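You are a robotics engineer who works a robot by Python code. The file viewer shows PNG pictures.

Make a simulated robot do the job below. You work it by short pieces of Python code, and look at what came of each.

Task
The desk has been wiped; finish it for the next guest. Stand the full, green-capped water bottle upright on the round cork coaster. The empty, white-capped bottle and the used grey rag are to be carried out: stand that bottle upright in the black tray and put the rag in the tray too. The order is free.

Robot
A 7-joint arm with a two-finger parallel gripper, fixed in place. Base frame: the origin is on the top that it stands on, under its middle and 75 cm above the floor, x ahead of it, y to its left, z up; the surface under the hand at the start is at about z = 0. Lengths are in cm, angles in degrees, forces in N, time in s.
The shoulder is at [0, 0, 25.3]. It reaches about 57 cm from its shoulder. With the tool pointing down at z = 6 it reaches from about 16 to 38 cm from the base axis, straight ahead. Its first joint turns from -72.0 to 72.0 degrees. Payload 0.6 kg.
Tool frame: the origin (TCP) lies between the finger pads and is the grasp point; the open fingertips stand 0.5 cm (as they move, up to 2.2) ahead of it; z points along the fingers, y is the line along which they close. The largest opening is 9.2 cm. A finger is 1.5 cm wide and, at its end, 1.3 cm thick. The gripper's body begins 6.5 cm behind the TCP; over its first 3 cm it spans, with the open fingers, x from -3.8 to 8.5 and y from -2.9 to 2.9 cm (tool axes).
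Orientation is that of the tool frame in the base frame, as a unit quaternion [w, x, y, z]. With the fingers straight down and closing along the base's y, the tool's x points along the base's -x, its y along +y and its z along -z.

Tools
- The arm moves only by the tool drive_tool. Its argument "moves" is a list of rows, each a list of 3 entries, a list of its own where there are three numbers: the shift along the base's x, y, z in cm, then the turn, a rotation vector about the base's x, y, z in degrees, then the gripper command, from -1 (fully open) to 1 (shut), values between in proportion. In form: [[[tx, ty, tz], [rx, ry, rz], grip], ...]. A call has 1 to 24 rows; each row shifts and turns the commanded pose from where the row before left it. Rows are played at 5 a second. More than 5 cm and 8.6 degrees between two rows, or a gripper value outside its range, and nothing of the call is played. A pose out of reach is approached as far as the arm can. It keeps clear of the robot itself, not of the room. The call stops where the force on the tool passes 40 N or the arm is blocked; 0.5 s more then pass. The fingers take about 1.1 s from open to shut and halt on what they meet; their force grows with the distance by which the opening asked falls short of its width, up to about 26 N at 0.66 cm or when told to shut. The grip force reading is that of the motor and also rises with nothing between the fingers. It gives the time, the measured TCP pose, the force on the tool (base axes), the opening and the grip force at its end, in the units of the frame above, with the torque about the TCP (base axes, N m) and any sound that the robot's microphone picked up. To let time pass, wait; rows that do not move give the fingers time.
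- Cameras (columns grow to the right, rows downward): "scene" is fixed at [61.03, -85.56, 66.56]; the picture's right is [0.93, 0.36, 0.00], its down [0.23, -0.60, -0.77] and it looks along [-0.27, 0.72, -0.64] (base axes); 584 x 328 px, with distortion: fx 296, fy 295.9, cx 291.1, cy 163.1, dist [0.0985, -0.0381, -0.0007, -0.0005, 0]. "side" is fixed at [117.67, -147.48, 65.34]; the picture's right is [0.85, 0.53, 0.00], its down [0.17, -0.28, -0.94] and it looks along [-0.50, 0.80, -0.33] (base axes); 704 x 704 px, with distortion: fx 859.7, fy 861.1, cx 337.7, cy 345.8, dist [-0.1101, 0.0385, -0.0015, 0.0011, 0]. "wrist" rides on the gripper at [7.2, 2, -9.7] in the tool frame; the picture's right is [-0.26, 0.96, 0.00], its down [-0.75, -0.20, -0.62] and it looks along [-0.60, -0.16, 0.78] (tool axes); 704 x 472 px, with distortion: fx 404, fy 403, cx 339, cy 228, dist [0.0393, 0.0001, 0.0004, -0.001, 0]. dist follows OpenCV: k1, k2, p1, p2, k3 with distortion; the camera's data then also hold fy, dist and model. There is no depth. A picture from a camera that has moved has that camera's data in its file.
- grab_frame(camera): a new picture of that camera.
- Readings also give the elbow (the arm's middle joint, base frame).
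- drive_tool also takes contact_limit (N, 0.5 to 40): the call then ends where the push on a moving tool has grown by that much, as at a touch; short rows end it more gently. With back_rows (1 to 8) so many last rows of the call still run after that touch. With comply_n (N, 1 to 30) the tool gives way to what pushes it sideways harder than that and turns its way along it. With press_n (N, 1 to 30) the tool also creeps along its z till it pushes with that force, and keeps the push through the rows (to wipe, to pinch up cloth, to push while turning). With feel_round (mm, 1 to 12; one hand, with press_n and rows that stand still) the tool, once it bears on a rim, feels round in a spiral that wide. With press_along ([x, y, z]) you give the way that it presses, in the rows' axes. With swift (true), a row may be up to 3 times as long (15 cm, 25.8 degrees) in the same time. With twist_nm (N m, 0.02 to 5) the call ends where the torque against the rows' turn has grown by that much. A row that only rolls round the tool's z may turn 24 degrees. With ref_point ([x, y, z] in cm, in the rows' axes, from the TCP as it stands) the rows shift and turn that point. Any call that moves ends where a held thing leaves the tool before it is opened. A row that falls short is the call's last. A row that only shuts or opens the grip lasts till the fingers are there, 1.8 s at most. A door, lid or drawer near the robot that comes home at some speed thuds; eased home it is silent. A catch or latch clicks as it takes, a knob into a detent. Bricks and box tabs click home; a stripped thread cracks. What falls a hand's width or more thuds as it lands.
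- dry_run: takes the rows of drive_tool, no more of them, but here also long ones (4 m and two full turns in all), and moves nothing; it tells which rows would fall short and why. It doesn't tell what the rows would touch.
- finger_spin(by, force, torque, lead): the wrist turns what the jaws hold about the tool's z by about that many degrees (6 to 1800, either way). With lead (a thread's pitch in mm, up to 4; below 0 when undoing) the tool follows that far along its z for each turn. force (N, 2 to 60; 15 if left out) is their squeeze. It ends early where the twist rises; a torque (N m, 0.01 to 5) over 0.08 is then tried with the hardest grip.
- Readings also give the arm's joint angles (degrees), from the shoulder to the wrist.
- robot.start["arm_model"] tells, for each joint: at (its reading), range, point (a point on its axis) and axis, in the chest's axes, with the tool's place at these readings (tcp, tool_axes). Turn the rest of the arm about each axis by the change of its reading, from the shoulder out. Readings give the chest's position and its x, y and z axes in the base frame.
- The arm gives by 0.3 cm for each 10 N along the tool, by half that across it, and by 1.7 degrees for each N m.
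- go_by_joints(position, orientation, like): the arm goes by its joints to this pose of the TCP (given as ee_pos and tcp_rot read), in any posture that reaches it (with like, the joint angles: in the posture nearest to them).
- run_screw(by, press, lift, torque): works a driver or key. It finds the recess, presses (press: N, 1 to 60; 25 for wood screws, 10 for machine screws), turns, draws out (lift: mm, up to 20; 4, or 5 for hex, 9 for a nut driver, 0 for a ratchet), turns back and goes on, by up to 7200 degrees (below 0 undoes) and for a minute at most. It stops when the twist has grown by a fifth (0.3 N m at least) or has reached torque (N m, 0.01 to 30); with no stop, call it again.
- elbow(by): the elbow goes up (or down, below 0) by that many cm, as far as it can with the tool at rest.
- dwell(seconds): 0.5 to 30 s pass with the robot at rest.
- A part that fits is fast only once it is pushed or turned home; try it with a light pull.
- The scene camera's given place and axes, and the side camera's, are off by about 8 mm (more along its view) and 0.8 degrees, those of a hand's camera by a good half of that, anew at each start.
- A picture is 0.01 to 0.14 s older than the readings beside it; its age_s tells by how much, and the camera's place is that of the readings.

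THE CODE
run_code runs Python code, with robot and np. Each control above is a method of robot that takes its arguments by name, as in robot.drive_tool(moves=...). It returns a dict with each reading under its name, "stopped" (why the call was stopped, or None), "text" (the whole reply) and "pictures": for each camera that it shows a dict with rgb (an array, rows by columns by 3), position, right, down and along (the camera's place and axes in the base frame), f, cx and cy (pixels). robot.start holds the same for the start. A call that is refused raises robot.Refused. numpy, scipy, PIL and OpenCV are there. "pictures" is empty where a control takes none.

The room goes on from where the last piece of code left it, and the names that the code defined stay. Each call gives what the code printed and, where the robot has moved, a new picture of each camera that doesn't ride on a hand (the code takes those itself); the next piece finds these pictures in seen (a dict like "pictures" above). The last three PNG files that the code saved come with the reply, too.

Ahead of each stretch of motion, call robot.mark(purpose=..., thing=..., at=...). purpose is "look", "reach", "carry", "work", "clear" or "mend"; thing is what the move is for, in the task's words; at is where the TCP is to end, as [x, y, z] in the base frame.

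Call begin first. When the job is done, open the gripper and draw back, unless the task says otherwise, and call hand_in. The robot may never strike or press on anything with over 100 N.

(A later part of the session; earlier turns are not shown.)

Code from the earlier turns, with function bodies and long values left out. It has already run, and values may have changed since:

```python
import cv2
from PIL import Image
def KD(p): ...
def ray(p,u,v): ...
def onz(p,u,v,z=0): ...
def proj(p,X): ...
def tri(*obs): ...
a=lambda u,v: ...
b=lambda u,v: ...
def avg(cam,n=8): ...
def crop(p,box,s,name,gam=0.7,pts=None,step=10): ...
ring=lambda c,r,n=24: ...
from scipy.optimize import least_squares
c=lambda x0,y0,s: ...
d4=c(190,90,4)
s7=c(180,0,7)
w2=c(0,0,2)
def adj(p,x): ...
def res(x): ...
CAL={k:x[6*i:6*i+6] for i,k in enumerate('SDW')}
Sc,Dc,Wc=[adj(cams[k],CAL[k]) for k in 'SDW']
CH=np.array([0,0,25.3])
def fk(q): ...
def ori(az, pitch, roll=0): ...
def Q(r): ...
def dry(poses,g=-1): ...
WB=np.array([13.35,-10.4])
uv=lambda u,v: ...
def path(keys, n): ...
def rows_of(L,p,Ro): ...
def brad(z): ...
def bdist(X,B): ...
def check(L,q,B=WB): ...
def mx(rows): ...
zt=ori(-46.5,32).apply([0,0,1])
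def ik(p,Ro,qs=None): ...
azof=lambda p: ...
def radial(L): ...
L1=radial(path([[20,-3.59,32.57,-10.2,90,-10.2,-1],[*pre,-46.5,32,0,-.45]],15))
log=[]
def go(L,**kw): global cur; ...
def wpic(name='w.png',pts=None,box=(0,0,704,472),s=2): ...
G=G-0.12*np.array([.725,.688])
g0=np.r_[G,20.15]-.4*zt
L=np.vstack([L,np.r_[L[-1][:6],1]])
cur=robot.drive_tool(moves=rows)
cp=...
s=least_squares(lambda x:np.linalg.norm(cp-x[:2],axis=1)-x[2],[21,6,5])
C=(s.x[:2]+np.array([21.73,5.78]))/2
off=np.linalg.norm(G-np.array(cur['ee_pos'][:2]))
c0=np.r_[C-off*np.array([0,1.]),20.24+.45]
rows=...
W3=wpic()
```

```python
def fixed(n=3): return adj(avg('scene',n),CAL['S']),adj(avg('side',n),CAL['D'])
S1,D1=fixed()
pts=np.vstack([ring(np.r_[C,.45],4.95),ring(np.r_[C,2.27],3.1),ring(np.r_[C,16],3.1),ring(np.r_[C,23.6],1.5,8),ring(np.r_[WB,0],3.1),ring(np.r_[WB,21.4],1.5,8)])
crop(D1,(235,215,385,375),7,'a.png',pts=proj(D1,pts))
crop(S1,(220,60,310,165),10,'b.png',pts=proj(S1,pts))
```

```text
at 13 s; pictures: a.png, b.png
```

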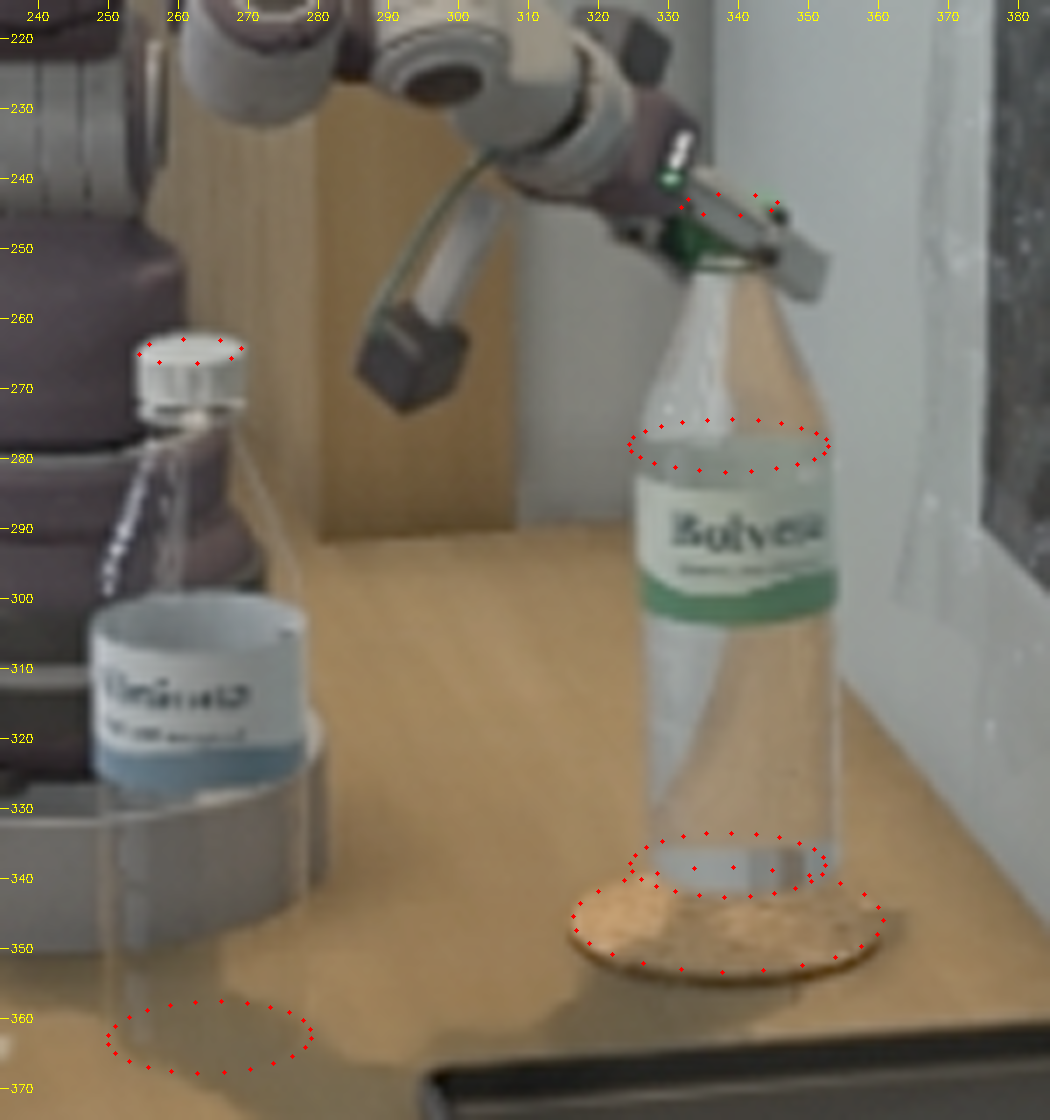

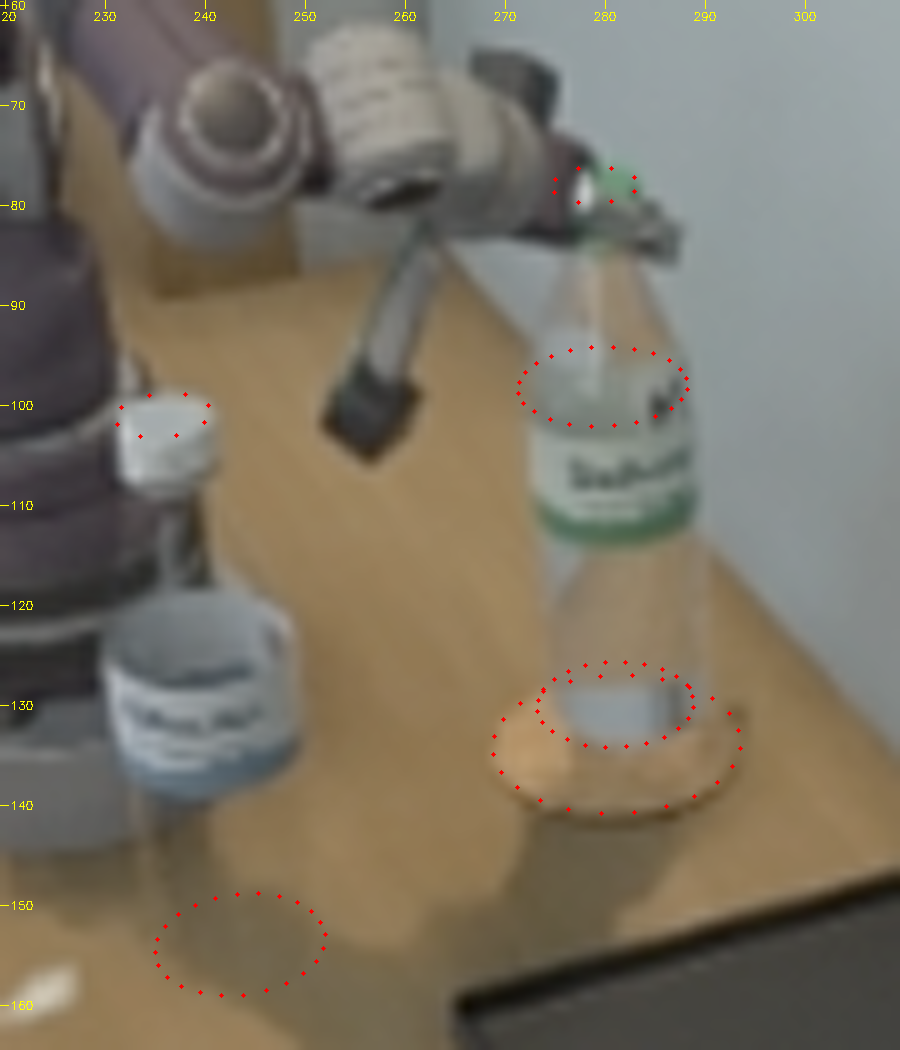

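```python
rows=[[[-.03,0,-.5],[0,.42,0],1]]*3+[[[0,0,-.16],[0,0,0],1]]*5
cur=robot.drive_tool(moves=rows,contact_limit=3.5);print(cur['text'])
S1,D1=fixed()
crop(D1,(285,215,385,375),6,'a.png')
```

```text
t: 14.5
ee_pos: [21.5, 5.66, 20.93]
tcp_rot: [0.337, -0.616, 0.62, 0.349]
wrist_force: [-0.4, 0.5, -3.0]
moment: [-0.03, -0.01, 0.0]
gripper_width: 2.94
grip_force: 25.5
joint angles: [54.4, 33.2, 26.0, 109.3, -68.2, 52.6, -65.3]
elbow: [7.75, -8.97, 39.94]
joints allow a turn about the tool's z of: [240.0, -110.0]
chest position: [0.07, -0.02, 25.17]
chest axes: [[1.0, 0.0, 0.0], [0.0, 1.0, 0.0], [0.0, 0.0, 1.0]]
stopped in row 6: the force on the tool changed by as much as was asked; the commanded pose now lies on the row's line, as far along as the tool got
at 15 s; pictures: scene, side, a.png
```

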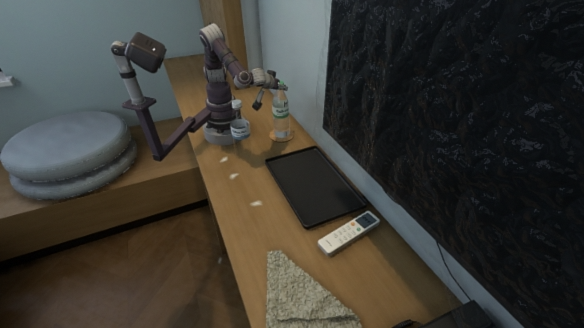

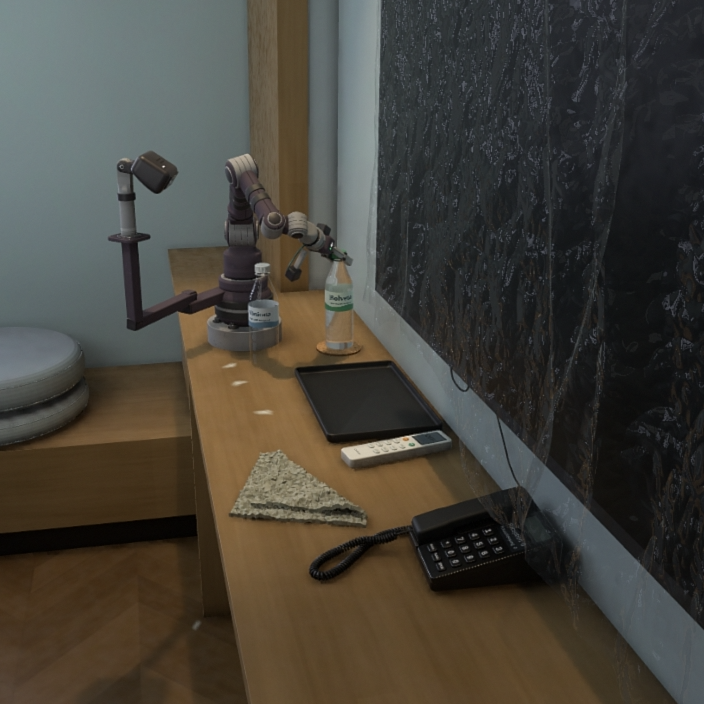

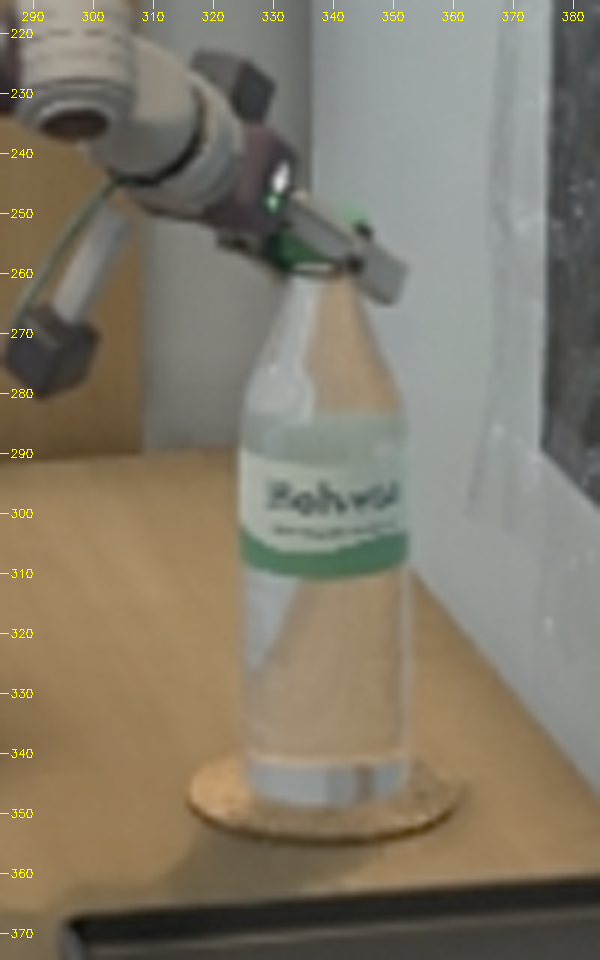

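```python
p0=np.array(cur['ee_pos']);q=np.array(cur['joint angles'])
L3=path([[*p0,90,32,0,-.45],[21.2,3.3,24.6,86,38,0,-.45],[17.3,-4.5,25.6,66,64,0,-.45],[*WB,24.3,52,90,0,-.45]],14)
check(L3,q);print();check(L3[:6],q,C)
rows=rows_of(L3,p0,Q(cur));print(mx(rows),robot.dry_run(moves=rows)['text'])
# pad extent
r3=log[-1]
for X,Y in [(563,358),(522,497),(560,563),(750,312),(795,518)]:
    o,d=ray(W3,*w2(X,Y));o=Q(r3).inv().apply(o-r3['ee_pos']);d=Q(r3).inv().apply(d);y=-1.6 if X<600 else 1.5;print(o+d*(y-o[1])/d[1])
```

```text
[21.5  5.3 21.6 89.5 32.8  0. ] [ 56.  31.  26. 109. -70.  53. -64.] 0.0 cam 2.6 fing 14.2 wr 8.7 elb 15.6 tv 32.6
[21.4  4.4 23.4 88.  35.   0. ] [ 60.  28.  29. 106. -75.  55. -56.] 0.0 cam 2.2 fing 13.5 wr 10.5 elb 16.5 tv 32.0
[21.2  3.1 24.7 85.6 38.6  0. ] [ 64.  25.  31. 103. -79.  58. -48.] 0.0 cam 2.8 fing 12.5 wr 12.3 elb 17.4 tv 31.2
[20.7  1.6 25.  82.2 43.1  0. ] [ 67.  20.  30. 103. -81.  60. -46.] 0.0 cam 3.5 fing 11.2 wr 13.4 elb 18.5 tv 30.6
[20.   0.1 25.3 78.3 47.9  0. ] [ 69.  15.  27. 103. -83.  61. -44.] 0.01 cam 4.7 fing 9.9 wr 14.4 elb 19.5 tv 30.2
[19.1 -1.5 25.5 74.1 52.9  0. ] [ 69.  10.  22. 104. -84.  62. -43.] 0.12 cam 6.1 fing 8.6 wr 15.4 elb 20.6 tv 30.1
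[18.2 -2.9 25.6 70.1 58.2  0. ] [ 69.   6.  18. 105. -84.  65. -42.] 0.12 cam 7.6 fing 7.3 wr 16.4 elb 21.4 tv 30.1
[17.4 -4.4 25.6 66.4 63.4  0. ] [ 69.   2.  15. 105. -83.  68. -41.] 0.01 cam 9.1 fing 6.1 wr 17.4 elb 22.0 tv 30.2
[16.6 -5.7 25.5 63.  68.8  0. ] [ 69.  -1.  13. 105. -79.  71. -43.] 0.01 cam 10.4 fing 5.0 wr 18.0 elb 22.6 tv 30.3
[15.7 -7.  25.4 59.9 74.2  0. ] [ 69.  -5.  13. 107. -70.  74. -48.] 0.0 cam 11.6 fing 3.9 wr 18.4 elb 23.2 tv 30.6
[14.9 -8.3 25.1 56.9 79.9  0. ] [ 69.  -8.  14. 110. -57.  76. -56.] 0.0 cam 12.5 fing 3.0 wr 18.5 elb 23.8 tv 31.0
[14.1 -9.4 24.7 54.3 85.   0. ] [ 69. -12.  16. 112. -41.  78. -67.] 0.0 cam 13.2 fing 2.3 wr 18.3 elb 24.3 tv 31.4
[ 13.6 -10.1  24.4  52.6  88.7   0. ] [ 69. -13.  19. 114. -28.  78. -75.] 0.01 cam 13.5 fing 2.0 wr 18.1 elb 24.5 tv 31.8
[ 13.4 -10.4  24.3  52.   90.    0. ] [ 69. -14.  20. 114. -23.  78. -78.] 0.01 cam 13.6 fing 1.9 wr 18.0 elb 24.6 tv 31.9

[21.5  5.3 21.6 89.5 32.8  0. ] [ 56.  31.  26. 109. -70.  53. -64.] 0.0 cam 11.0 fing 1.1 wr 14.5 elb 23.1 tv 32.6
[21.4  4.4 23.4 88.  35.   0. ] [ 60.  28.  29. 106. -75.  55. -56.] 0.0 cam 12.2 fing 1.5 wr 16.3 elb 23.8 tv 32.0
[21.2  3.1 24.7 85.6 38.6  0. ] [ 64.  25.  31. 103. -79.  58. -48.] 0.0 cam 13.9 fing 2.6 wr 18.3 elb 24.6 tv 31.2
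[20.7  1.6 25.  82.2 43.1  0. ] [ 67.  20.  30. 103. -81.  60. -46.] 0.0 cam 15.7 fing 3.5 wr 19.7 elb 25.2 tv 30.6
[20.   0.1 25.3 78.3 47.9  0. ] [ 69.  15.  27. 103. -83.  61. -44.] 0.01 cam 17.5 fing 4.7 wr 21.1 elb 25.7 tv 30.2
[19.1 -1.5 25.5 74.1 52.9  0. ] [ 69.  10.  22. 104. -84.  62. -43.] 0.12 cam 19.3 fing 6.2 wr 22.2 elb 26.0 tv 30.1
(np.float64(2.008420589053111), np.float64(6.626087209874196)) every row is in reach
[ 0.82 -1.6   1.92]
[ 1.12 -1.6  -1.92]
[-0.23 -1.6  -1.85]
[-0.43  1.5   4.2 ]
[-3.74  1.5   1.79]
at 15 s; pictures: scene, side
```

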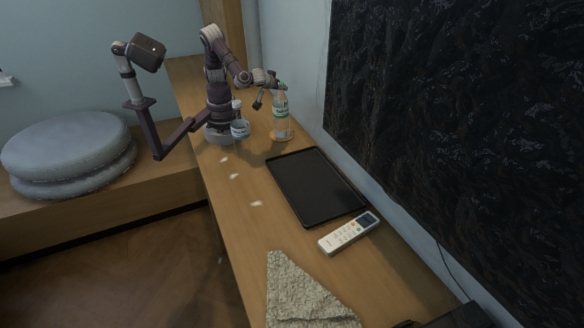

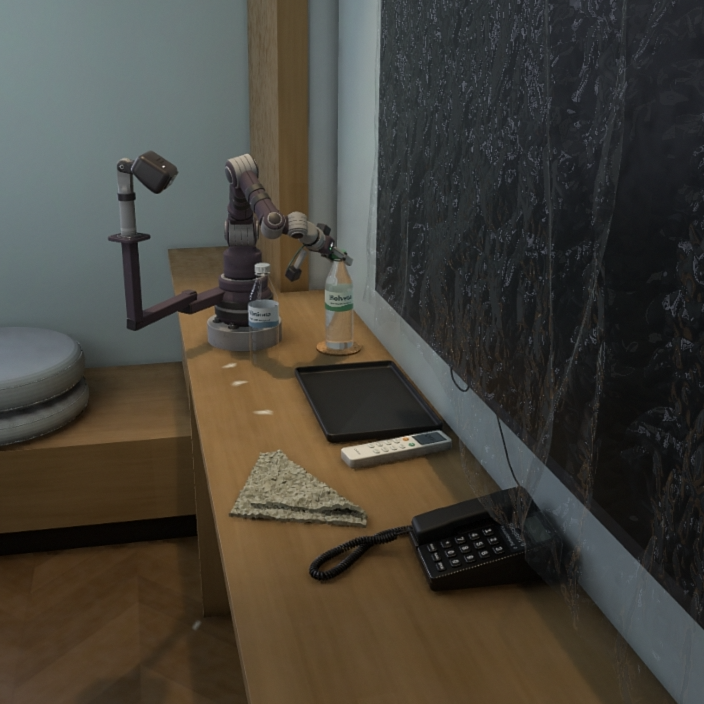

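```python
L3=path([[*p0,90,32,0,-.45],[21.4,4.0,24.9,86,38,0,-.45],[17.8,-4.7,25.5,66,65,0,-.45],[*WB,24.3,52,90,0,-.45]],14)
t=robot.dry_run(moves=rows_of(L3,p0,Q(cur)))['text'];print(t)
if t.startswith('every'):
    robot.mark(purpose='clear',thing='full, green-capped water bottle',at=[float(v) for v in p0])
    cur=robot.drive_tool(moves=[[[0,0,-.08],[0,0,0],1],[[0,0,0],[0,0,0],-.45]]);print(cur['text'])
    if cur['gripper_width']>6:
        robot.mark(purpose='reach',thing='empty, white-capped bottle',at=[float(WB[0]),float(WB[1]),21.0])
        go(L3)
    W4=wpic(pts=np.vstack([ring(np.r_[WB,21.4],1.5),ring(np.r_[WB,19.75],1.58),ring(np.r_[WB,13.5],3.15)]))
```

```text
every row is in reach
t: 15.8
ee_pos: [21.58, 5.8, 20.84]
tcp_rot: [0.337, -0.616, 0.62, 0.349]
wrist_force: [0.1, 0.4, 0.7]
moment: [0.05, -0.04, -0.02]
gripper_width: 6.63
grip_force: 0.0
joint angles: [54.3, 33.3, 25.8, 109.5, -68.0, 52.5, -65.7]
elbow: [8.02, -9.32, 39.85]
joints allow a turn about the tool's z of: [240.0, -110.0]
chest position: [0.07, -0.02, 25.17]
chest axes: [[1.0, 0.0, 0.0], [0.0, 1.0, 0.0], [0.0, 0.0, 1.0]]
t: 19.2
ee_pos: [13.25, -10.52, 24.22]
tcp_rot: [0.002, -0.437, 0.899, -0.001]
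wrist_force: [-0.4, 0.3, 0.8]
moment: [-0.01, 0.02, 0.04]
gripper_width: 6.63
grip_force: 0.1
joint angles: [61.8, -13.8, 15.1, 114.9, -17.6, 77.7, -81.8]
elbow: [-0.65, 2.71, 44.45]
joints allow a turn about the tool's z of: [270.0, -90.0]
chest position: [0.07, -0.02, 25.17]
chest axes: [[1.0, 0.0, 0.0], [0.0, 1.0, 0.0], [0.0, 0.0, 1.0]]
at 19 s; pictures: scene, side, w.png
```

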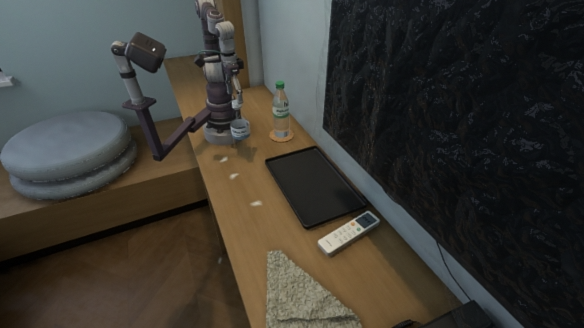

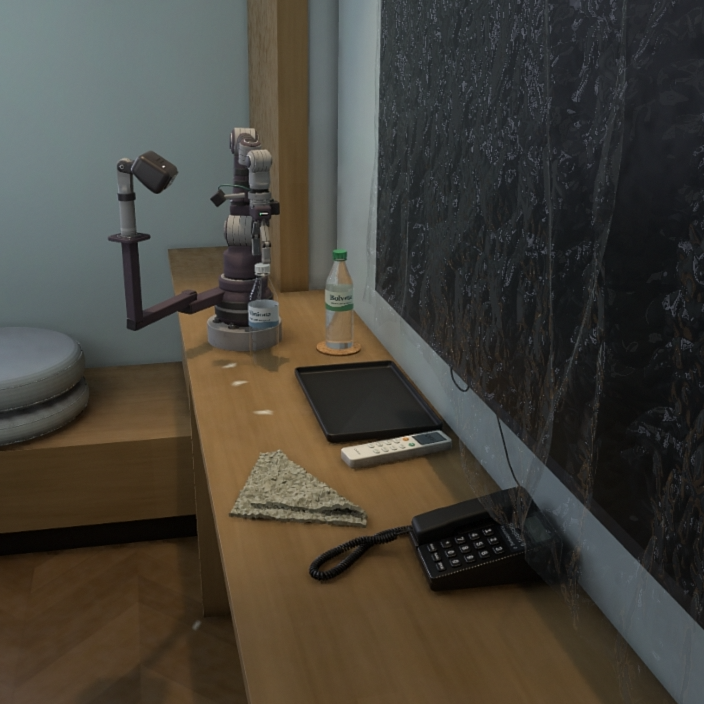

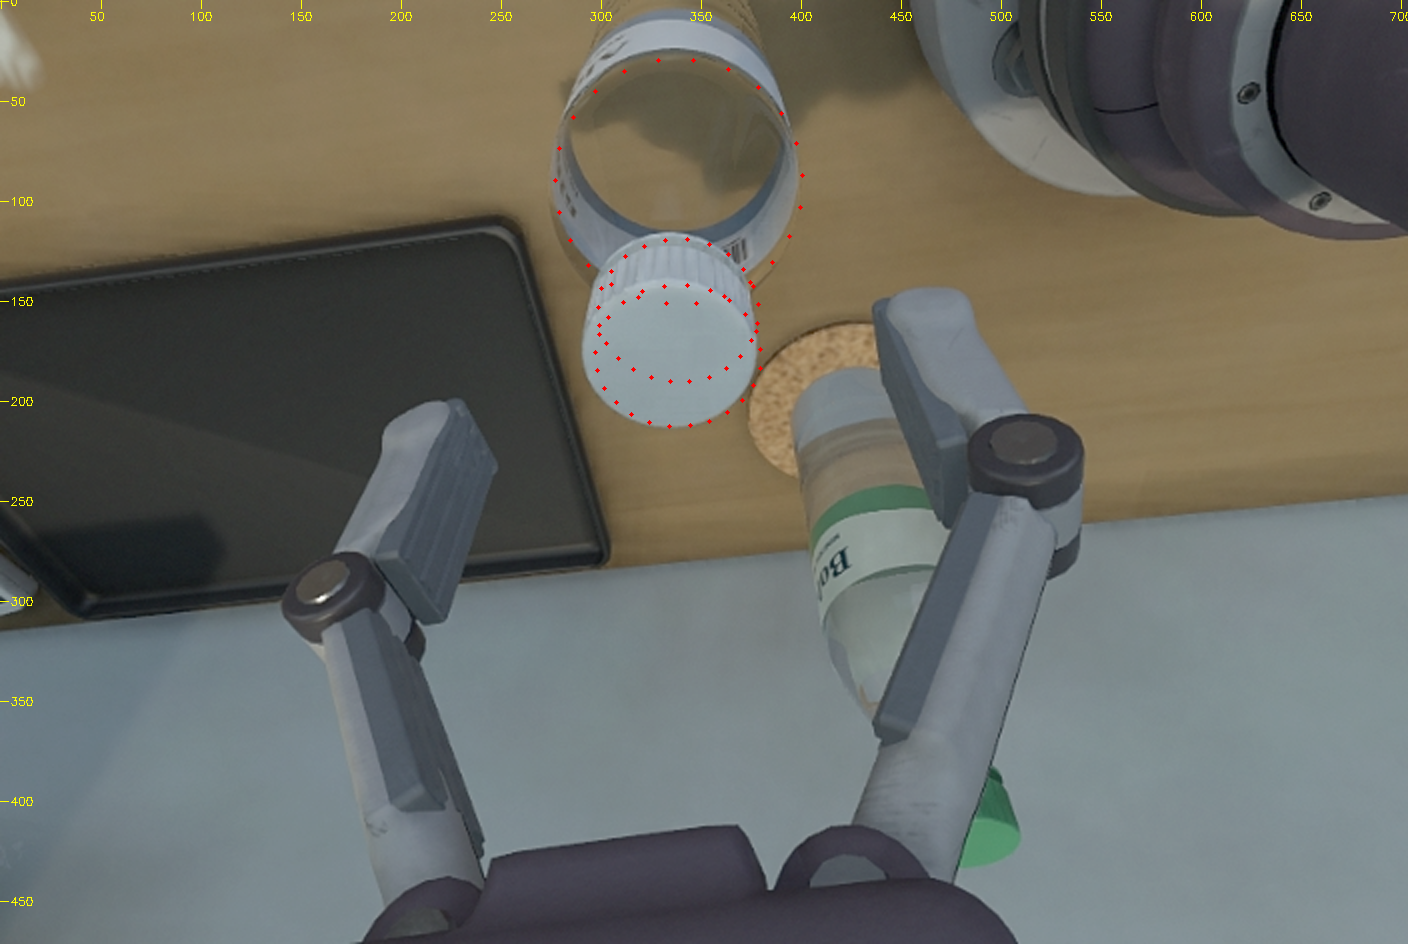

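```python
X,e=tri((W4,*w2(669,352)),(Dc,*d4(289,698)),(Sc,*s7(397,712)));print(X,e)
WB=onz(W4,*w2(669,352),X[2])[:2];print(WB,[onz(W4,*w2(*q),X[2]) for q in[(582,350),(757,350),(670,427),(670,282)]])
print('label top',onz(W4,*w2(676,160),13.2))
S1,D1=fixed()
def top(p,name,u0=35,u1=90,v0=-18,v1=14,z=.6,s=22,pts=None,gam=.8):
    U,V=np.meshgrid(np.arange(u0,u1,1/s),np.arange(v0,v1,1/s),indexing='ij')
    X=np.stack([(U+V)/2**.5,(V-U)/2**.5,np.full_like(U,z)],-1).reshape(-1,3)-p['position']
    c_=np.stack([X@p['right'],X@p['down'],X@p['along']],1);x=c_[:,0]/c_[:,2];y=c_[:,1]/c_[:,2];k1,k2,p1,p2,k3=p['dist'];r2=x*x+y*y
    f=1+k1*r2+k2*r2*r2;xd=x*f+2*p1*x*y+p2*(r2+2*x*x);yd=y*f+p1*(r2+2*y*y)+2*p2*x*y
    mxx=(xd*p['f']+p['cx']).reshape(U.shape).astype(np.float32);myy=(yd*p['fy']+p['cy']).reshape(U.shape).astype(np.float32)
    im=cv2.remap((255*(p['rgb']/255.)**gam).astype(np.uint8),mxx,myy,cv2.INTER_CUBIC)
    for u in range(-(-u0//5)*5,u1,5):
        cv2.putText(im,str(u),(2,int((u-u0)*s)+4),0,.45,(255,255,0),1)
        for v in range(-(-v0//5)*5,v1,5): cv2.drawMarker(im,(int((v-v0)*s),int((u-u0)*s)),(0,80,255),0,6)
    for v in range(-(-v0//5)*5,v1,5): cv2.putText(im,str(v),(int((v-v0)*s)-8,12),0,.45,(255,255,0),1)
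    if name: Image.fromarray(im).save(name)
    return im
Image.fromarray(np.hstack([top(S1,None,50),top(D1,None,50)])).save('a.png')
BL=21.0;BR=3.05
def rake(u,v,z,p):
    c_=np.r_[uv(u,v),z];az=azof(c_);Ro=ori(az,p,0)
    return np.r_[c_-Ro.apply([BR,0,BL]),az,p,-90,1]
for u in (63,65,67,69):
    for p in (28,32,36,40,44):
        k=rake(u,-3,.5,p);w=k[:3]-ori(*k[3:6]).apply([0,0,18.4]);print(u,p,k[:3].round(1),round(np.linalg.norm(w-CH),1),end=' | ')
    print()
```

```text
[ 13.45 -10.52  21.44] [np.float64(0.17043663849887397), np.float64(0.1378382566287091), np.float64(0.12442334404468766)]
[ 13.29 -10.64] [array([ 14.18, -11.92,  21.44]), array([12.32, -9.4 , 21.44]), array([14.64, -9.64, 21.44]), array([ 12.16, -11.43,  21.44])]
label top [ 12.79 -10.9   13.2 ]
63 28 [ 30.9 -34.   13.1] 29.9 | 63 32 [ 31.5 -34.7  14.2] 31.3 | 63 36 [ 32.2 -35.4  15.3] 33.0 | 63 40 [ 32.9 -36.2  16.3] 35.0 | 63 44 [ 33.7 -37.1  17.3] 37.2 | 
65 28 [ 32.3 -35.4  13.1] 31.9 | 65 32 [ 32.9 -36.1  14.2] 33.3 | 65 36 [ 33.6 -36.9  15.3] 35.0 | 65 40 [ 34.3 -37.6  16.3] 37.0 | 65 44 [ 35.1 -38.5  17.3] 39.1 | 
67 28 [ 33.7 -36.9  13.1] 33.9 | 67 32 [ 34.3 -37.5  14.2] 35.3 | 67 36 [ 35.  -38.3  15.3] 37.0 | 67 40 [ 35.7 -39.1  16.3] 39.0 | 67 44 [ 36.5 -39.9  17.3] 41.1 | 
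69 28 [ 35.1 -38.3  13.1] 35.9 | 69 32 [ 35.7 -39.   14.2] 37.3 | 69 36 [ 36.4 -39.7  15.3] 39.0 | 69 40 [ 37.1 -40.5  16.3] 40.9 | 69 44 [ 37.9 -41.3  17.3] 43.1 |
at 19 s; pictures: a.png
```

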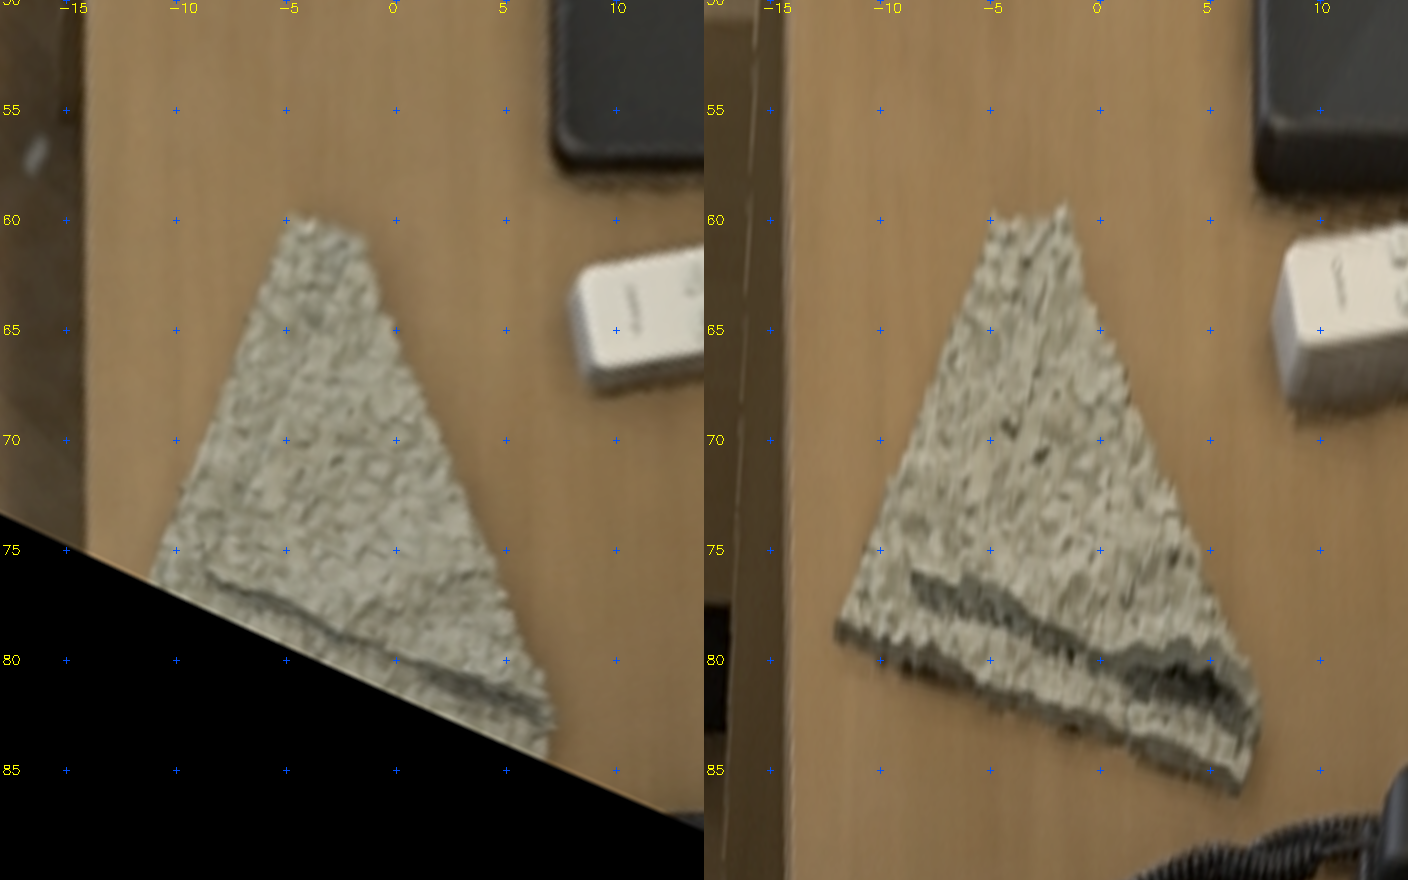

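```python
WB=np.array([13.32,-10.62])
zt=ori(52,75).apply([0,0,1]);w0=np.r_[WB,20.6]-.5*zt
L=path([[*cur['ee_pos'],52,90,0,-.45],[*w0,52,75,0,-.2]],5)
rows=rows_of(L,cur['ee_pos'],Q(cur));t=robot.dry_run(moves=rows)['text'];print(t)
if t.startswith('every'):
    robot.mark(purpose='reach',thing='empty, white-capped bottle',at=[float(v) for v in w0])
    cur=robot.drive_tool(moves=rows+[[[0,0,0],[0,0,0],1]]);print(cur['text'])
    W5=wpic(pts=np.vstack([ring(np.r_[WB,21.44],1.55),ring(np.r_[WB,13.3],3.15)]))
    gw=cur
```

```text
every row is in reach
t: 21.5
ee_pos: [13.26, -10.67, 21.17]
tcp_rot: [0.116, -0.435, 0.891, 0.057]
wrist_force: [0.7, 0.6, 0.2]
moment: [0.03, 0.0, -0.03]
gripper_width: 3.0
grip_force: 25.9
joint angles: [62.5, -6.3, -0.7, 120.9, -37.1, 67.6, -80.9]
elbow: [0.11, -0.06, 44.51]
joints allow a turn about the tool's z of: [250.0, -90.0]
chest position: [0.07, -0.02, 25.17]
chest axes: [[1.0, 0.0, 0.0], [0.0, 1.0, 0.0], [0.0, 0.0, 1.0]]
at 22 s; pictures: scene, side, w.png
```

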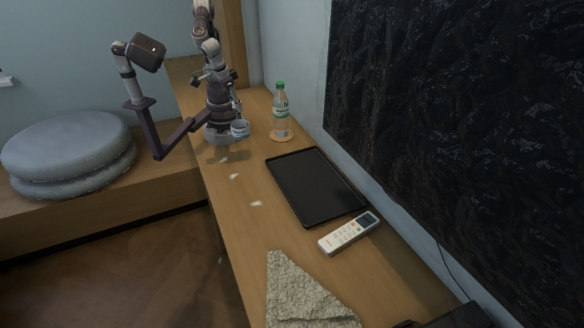

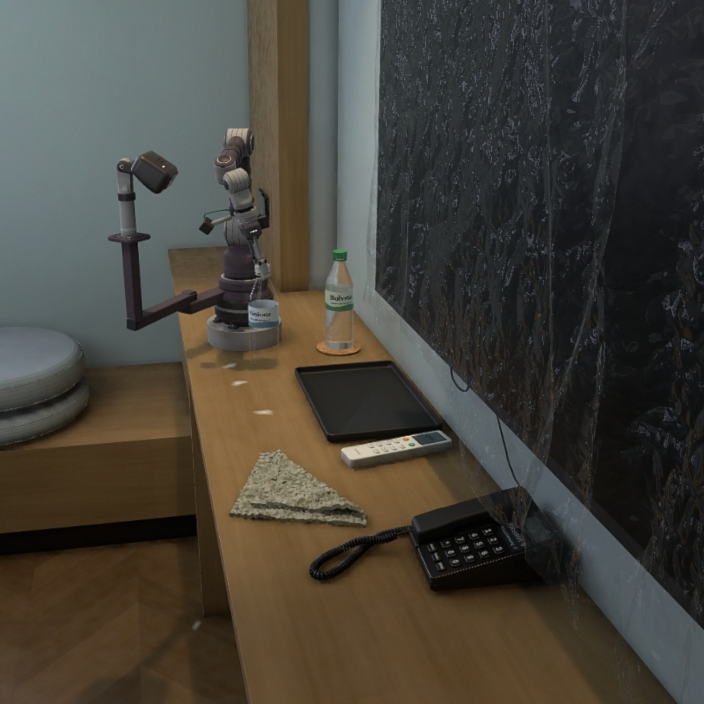

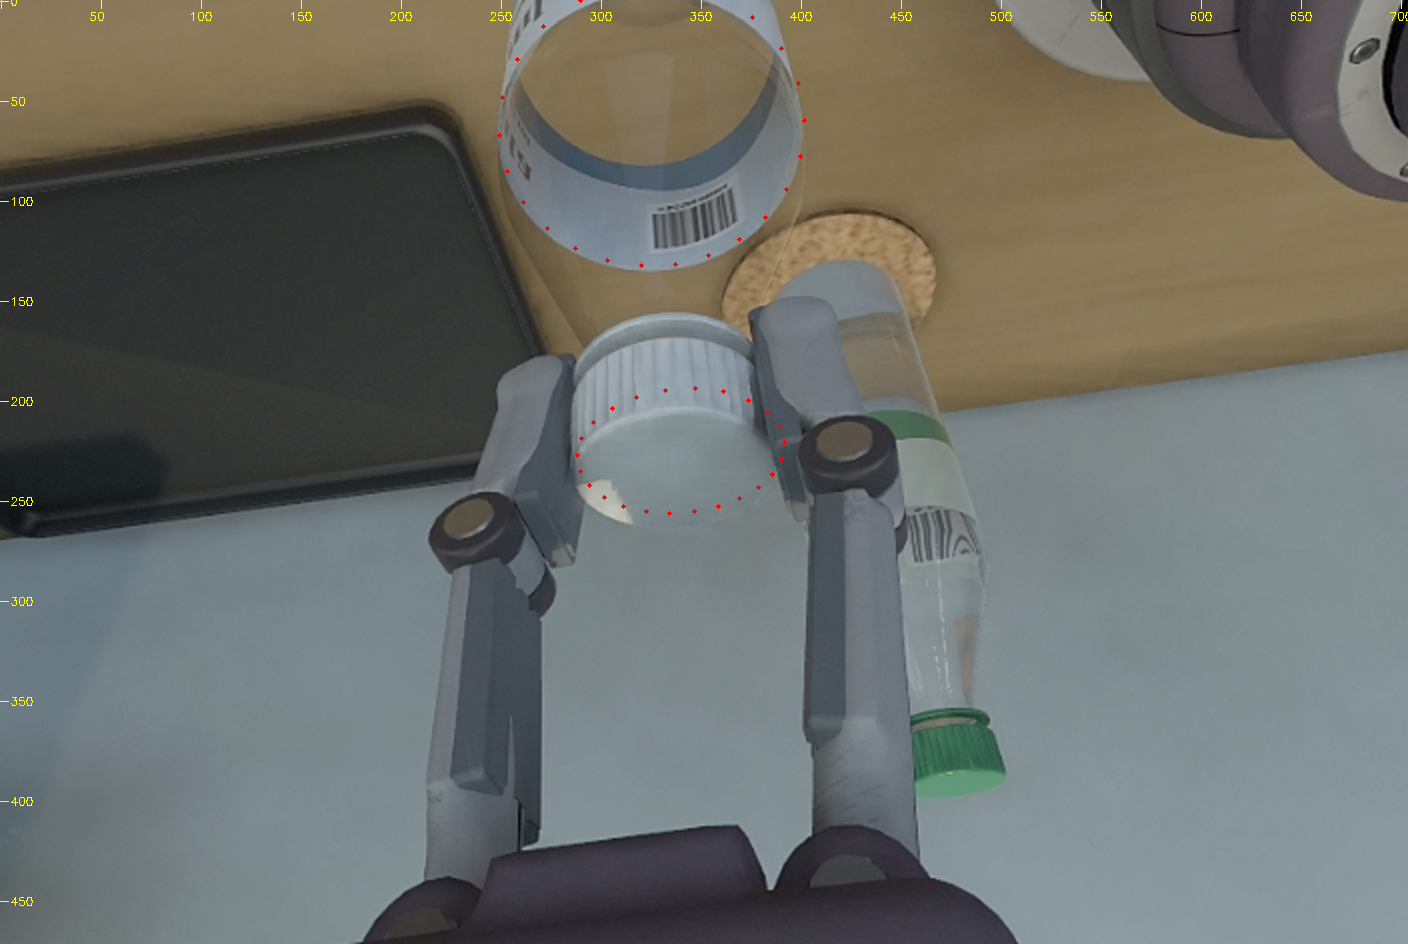

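```python
T=ori(52,90,0).inv()*Q(gw);BL=gw['ee_pos'][2];BR=3.1
def brows(L): return rows_of(L,cur['ee_pos'],Q(cur)*T.inv())
def bcheck(L,q):
    for k in L:
        Rb=ori(*k[3:6]);Ro=Rb*T;q,e=ik(k[:3],Ro,q);cam=k[:3]+Ro.apply([8,2,-11])
        print(k[:6].round(1),q.round(),round(e,2),'low',round(k[2]-BL*np.sin(np.radians(k[4]))-BR*np.cos(np.radians(k[4])),1),'cam-head',round(np.linalg.norm(cam-[5.3,-31.4,42.3]),1))
    return q
k0=np.r_[cur['ee_pos'],-38,90,-90,1]
L4=path([k0,rake(19,1.8,2.2,84),rake(42,.3,4,58),rake(65.3,-3.2,2.6,37)],17)
q=bcheck(L4,np.array(cur['joint angles']))
Ld=np.array([rake(u,-3.2,.5,p) for u,p in zip(np.linspace(65.3,38,6),np.linspace(37,55,6))]);print();bcheck(Ld,q)
rows=brows(np.vstack([L4,Ld]));print(mx(rows[:17]),robot.dry_run(moves=rows)['text'])
```

```text
[ 13.5 -10.9  21.5 -38.2  89.3 -90. ] [ 62.  -6.  -1. 120. -38.  68. -80.] 0.0 low 0.3 cam-head 18.2
[ 14.2 -11.6  22.6 -38.8  87.3 -90. ] [ 62.  -5.  -2. 116. -42.  68. -76.] 0.01 low 1.3 cam-head 17.2
[ 15.4 -12.7  23.6 -39.6  84.1 -90. ] [ 62.  -4.  -3. 112. -45.  67. -73.] 0.0 low 2.2 cam-head 16.2
[ 16.7 -14.2  23.6 -40.5  80.  -90. ] [ 62.  -2.  -2. 110. -41.  63. -76.] 0.0 low 2.2 cam-head 15.7
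[ 18.1 -15.9  23.6 -41.4  75.4 -90. ] [ 62.  -0.  -1. 109. -38.  58. -79.] 0.0 low 2.3 cam-head 15.2
[ 19.5 -17.7  23.6 -42.3  70.8 -90. ] [ 61.   2.  -1. 107. -35.  53. -81.] 0.0 low 2.6 cam-head 14.9
[ 20.9 -19.6  23.6 -43.2  66.2 -90. ] [ 61.   5.  -1. 105. -33.  47. -83.] 0.0 low 3.0 cam-head 14.7
[ 22.4 -21.6  23.6 -43.9  61.8 -90. ] [ 61.   9.  -1. 102. -31.  42. -85.] 0.0 low 3.5 cam-head 14.7
[ 23.8 -23.5  23.6 -44.6  57.9 -90. ] [ 60.  13.  -1.  99. -30.  37. -86.] 0.0 low 4.0 cam-head 14.9
[ 25.3 -25.5  23.4 -45.2  54.2 -90. ] [ 60.  18.  -1.  94. -29.  33. -87.] 0.0 low 4.4 cam-head 15.6
[ 26.8 -27.6  22.8 -45.8  50.7 -90. ] [ 60.  23.  -1.  90. -27.  28. -88.] 0.01 low 4.5 cam-head 16.8
[ 28.4 -29.6  22.  -46.3  47.3 -90. ] [ 59.  30.  -0.  84. -26.  24. -89.] 0.01 low 4.4 cam-head 18.5
[ 29.9 -31.8  21.  -46.8  44.1 -90. ] [ 59.  37.  -0.  77. -25.  21. -90.] 0.0 low 4.0 cam-head 20.6
[ 31.4 -33.9  19.8 -47.3  41.2 -90. ] [ 59.  46.   1.  68. -24.  19. -90.] 0.0 low 3.5 cam-head 22.9
[ 32.7 -35.7  18.8 -47.6  38.9 -90. ] [ 59.  54.   1.  58. -24.  18. -90.] 0.01 low 3.1 cam-head 24.9
[ 33.5 -36.9  18.1 -47.7  37.5 -90. ] [ 59.  60.   2.  49. -23.  20. -90.] 0.01 low 2.7 cam-head 26.3
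[ 33.8 -37.3  17.8 -47.8  37.  -90. ] [ 59.  63.   3.  45. -23.  21. -90.] 0.0 low 2.6 cam-head 26.8

[ 33.8 -37.3  15.7 -47.8  37.  -90. ] [ 59.  66.   2.  46. -23.  17. -92.] 0.0 low 0.5 cam-head 28.5
[ 30.7 -34.1  16.6 -48.1  40.6 -90. ] [ 59.  48.  -1.  74. -24.  10. -93.] 0.0 low 0.5 cam-head 25.2
[ 27.5 -31.   17.5 -48.4  44.2 -90. ] [ 60.  36.  -3.  92. -26.   9. -95.] 0.0 low 0.5 cam-head 22.3
[ 24.5 -27.9  18.3 -48.7  47.8 -90. ] [ 61.  24.  -4. 106. -27.  10. -96.] 0.0 low 0.5 cam-head 20.2
[ 21.4 -24.8  19.  -49.2  51.4 -90. ] [ 62.  14.  -6. 117. -28.  14. -98.] 0.0 low 0.5 cam-head 18.9
[ 18.4 -21.8  19.6 -49.8  55.  -90. ] [ 64.   3.  -8. 127. -28.  20. -99.] 0.0 low 0.5 cam-head 18.5
(np.float64(2.8420867597775152), np.float64(4.7306794817635875)) every row is in reach
at 22 s; pictures: scene, side
```

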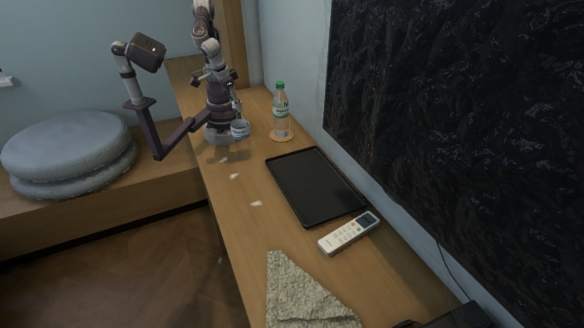

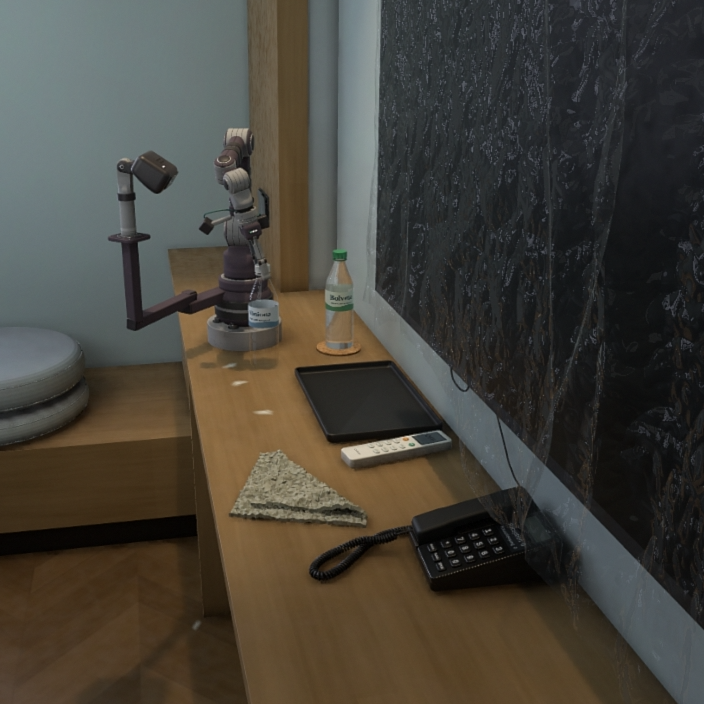

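```python
def bgo(L,**kw):
    global cur
    cur=robot.drive_tool(moves=brows(L),**kw);log.append(cur);print(cur['text']);return cur
def bpts(r=None):
    r=r or cur;Rb=Q(r)*T.inv();p=np.array(r['ee_pos'])
    return np.vstack([p+Rb.apply(ring([0,0,BL],BR,36)),p+Rb.apply(ring([0,0,BL-13.4],3.15))])
def touv(X): return np.array([(X[0]-X[1])/2**.5,(X[0]+X[1])/2**.5,X[2]])
def low():
    P_=bpts()[:36];return touv(P_[P_[:,2].argmin()])
robot.mark(purpose='reach',thing='used grey rag (beyond reach; drawn near with the empty bottle)',at=[float(v) for v in rake(65.3,-3.2,.5,37)[:3]])
bgo(L4);print(low())
S2,D2=fixed()
crop(D2,(210,300,400,540),4,'a.png',pts=proj(D2,bpts()))
crop(S2,(220,150,380,328),5,'b.png',pts=proj(S2,bpts()))
W6=wpic(pts=bpts())
```

```text
t: 25.5
ee_pos: [33.89, -37.22, 17.77]
tcp_rot: [0.267, -0.373, 0.808, -0.37]
wrist_force: [-1.9, 0.7, -0.5]
moment: [0.01, 0.0, -0.01]
gripper_width: 3.0
grip_force: 25.8
joint angles: [58.5, 63.3, 1.1, 44.1, -23.9, 20.4, -88.6]
elbow: [9.35, -15.35, 31.87]
joints allow a turn about the tool's z of: [290.0, -170.0]
chest position: [0.07, -0.02, 25.17]
chest axes: [[1.0, 0.0, 0.0], [0.0, 1.0, 0.0], [0.0, 0.0, 1.0]]
[65.27 -3.09  2.52]
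at 25 s; pictures: scene, side, a.png, b.png, w.png
```

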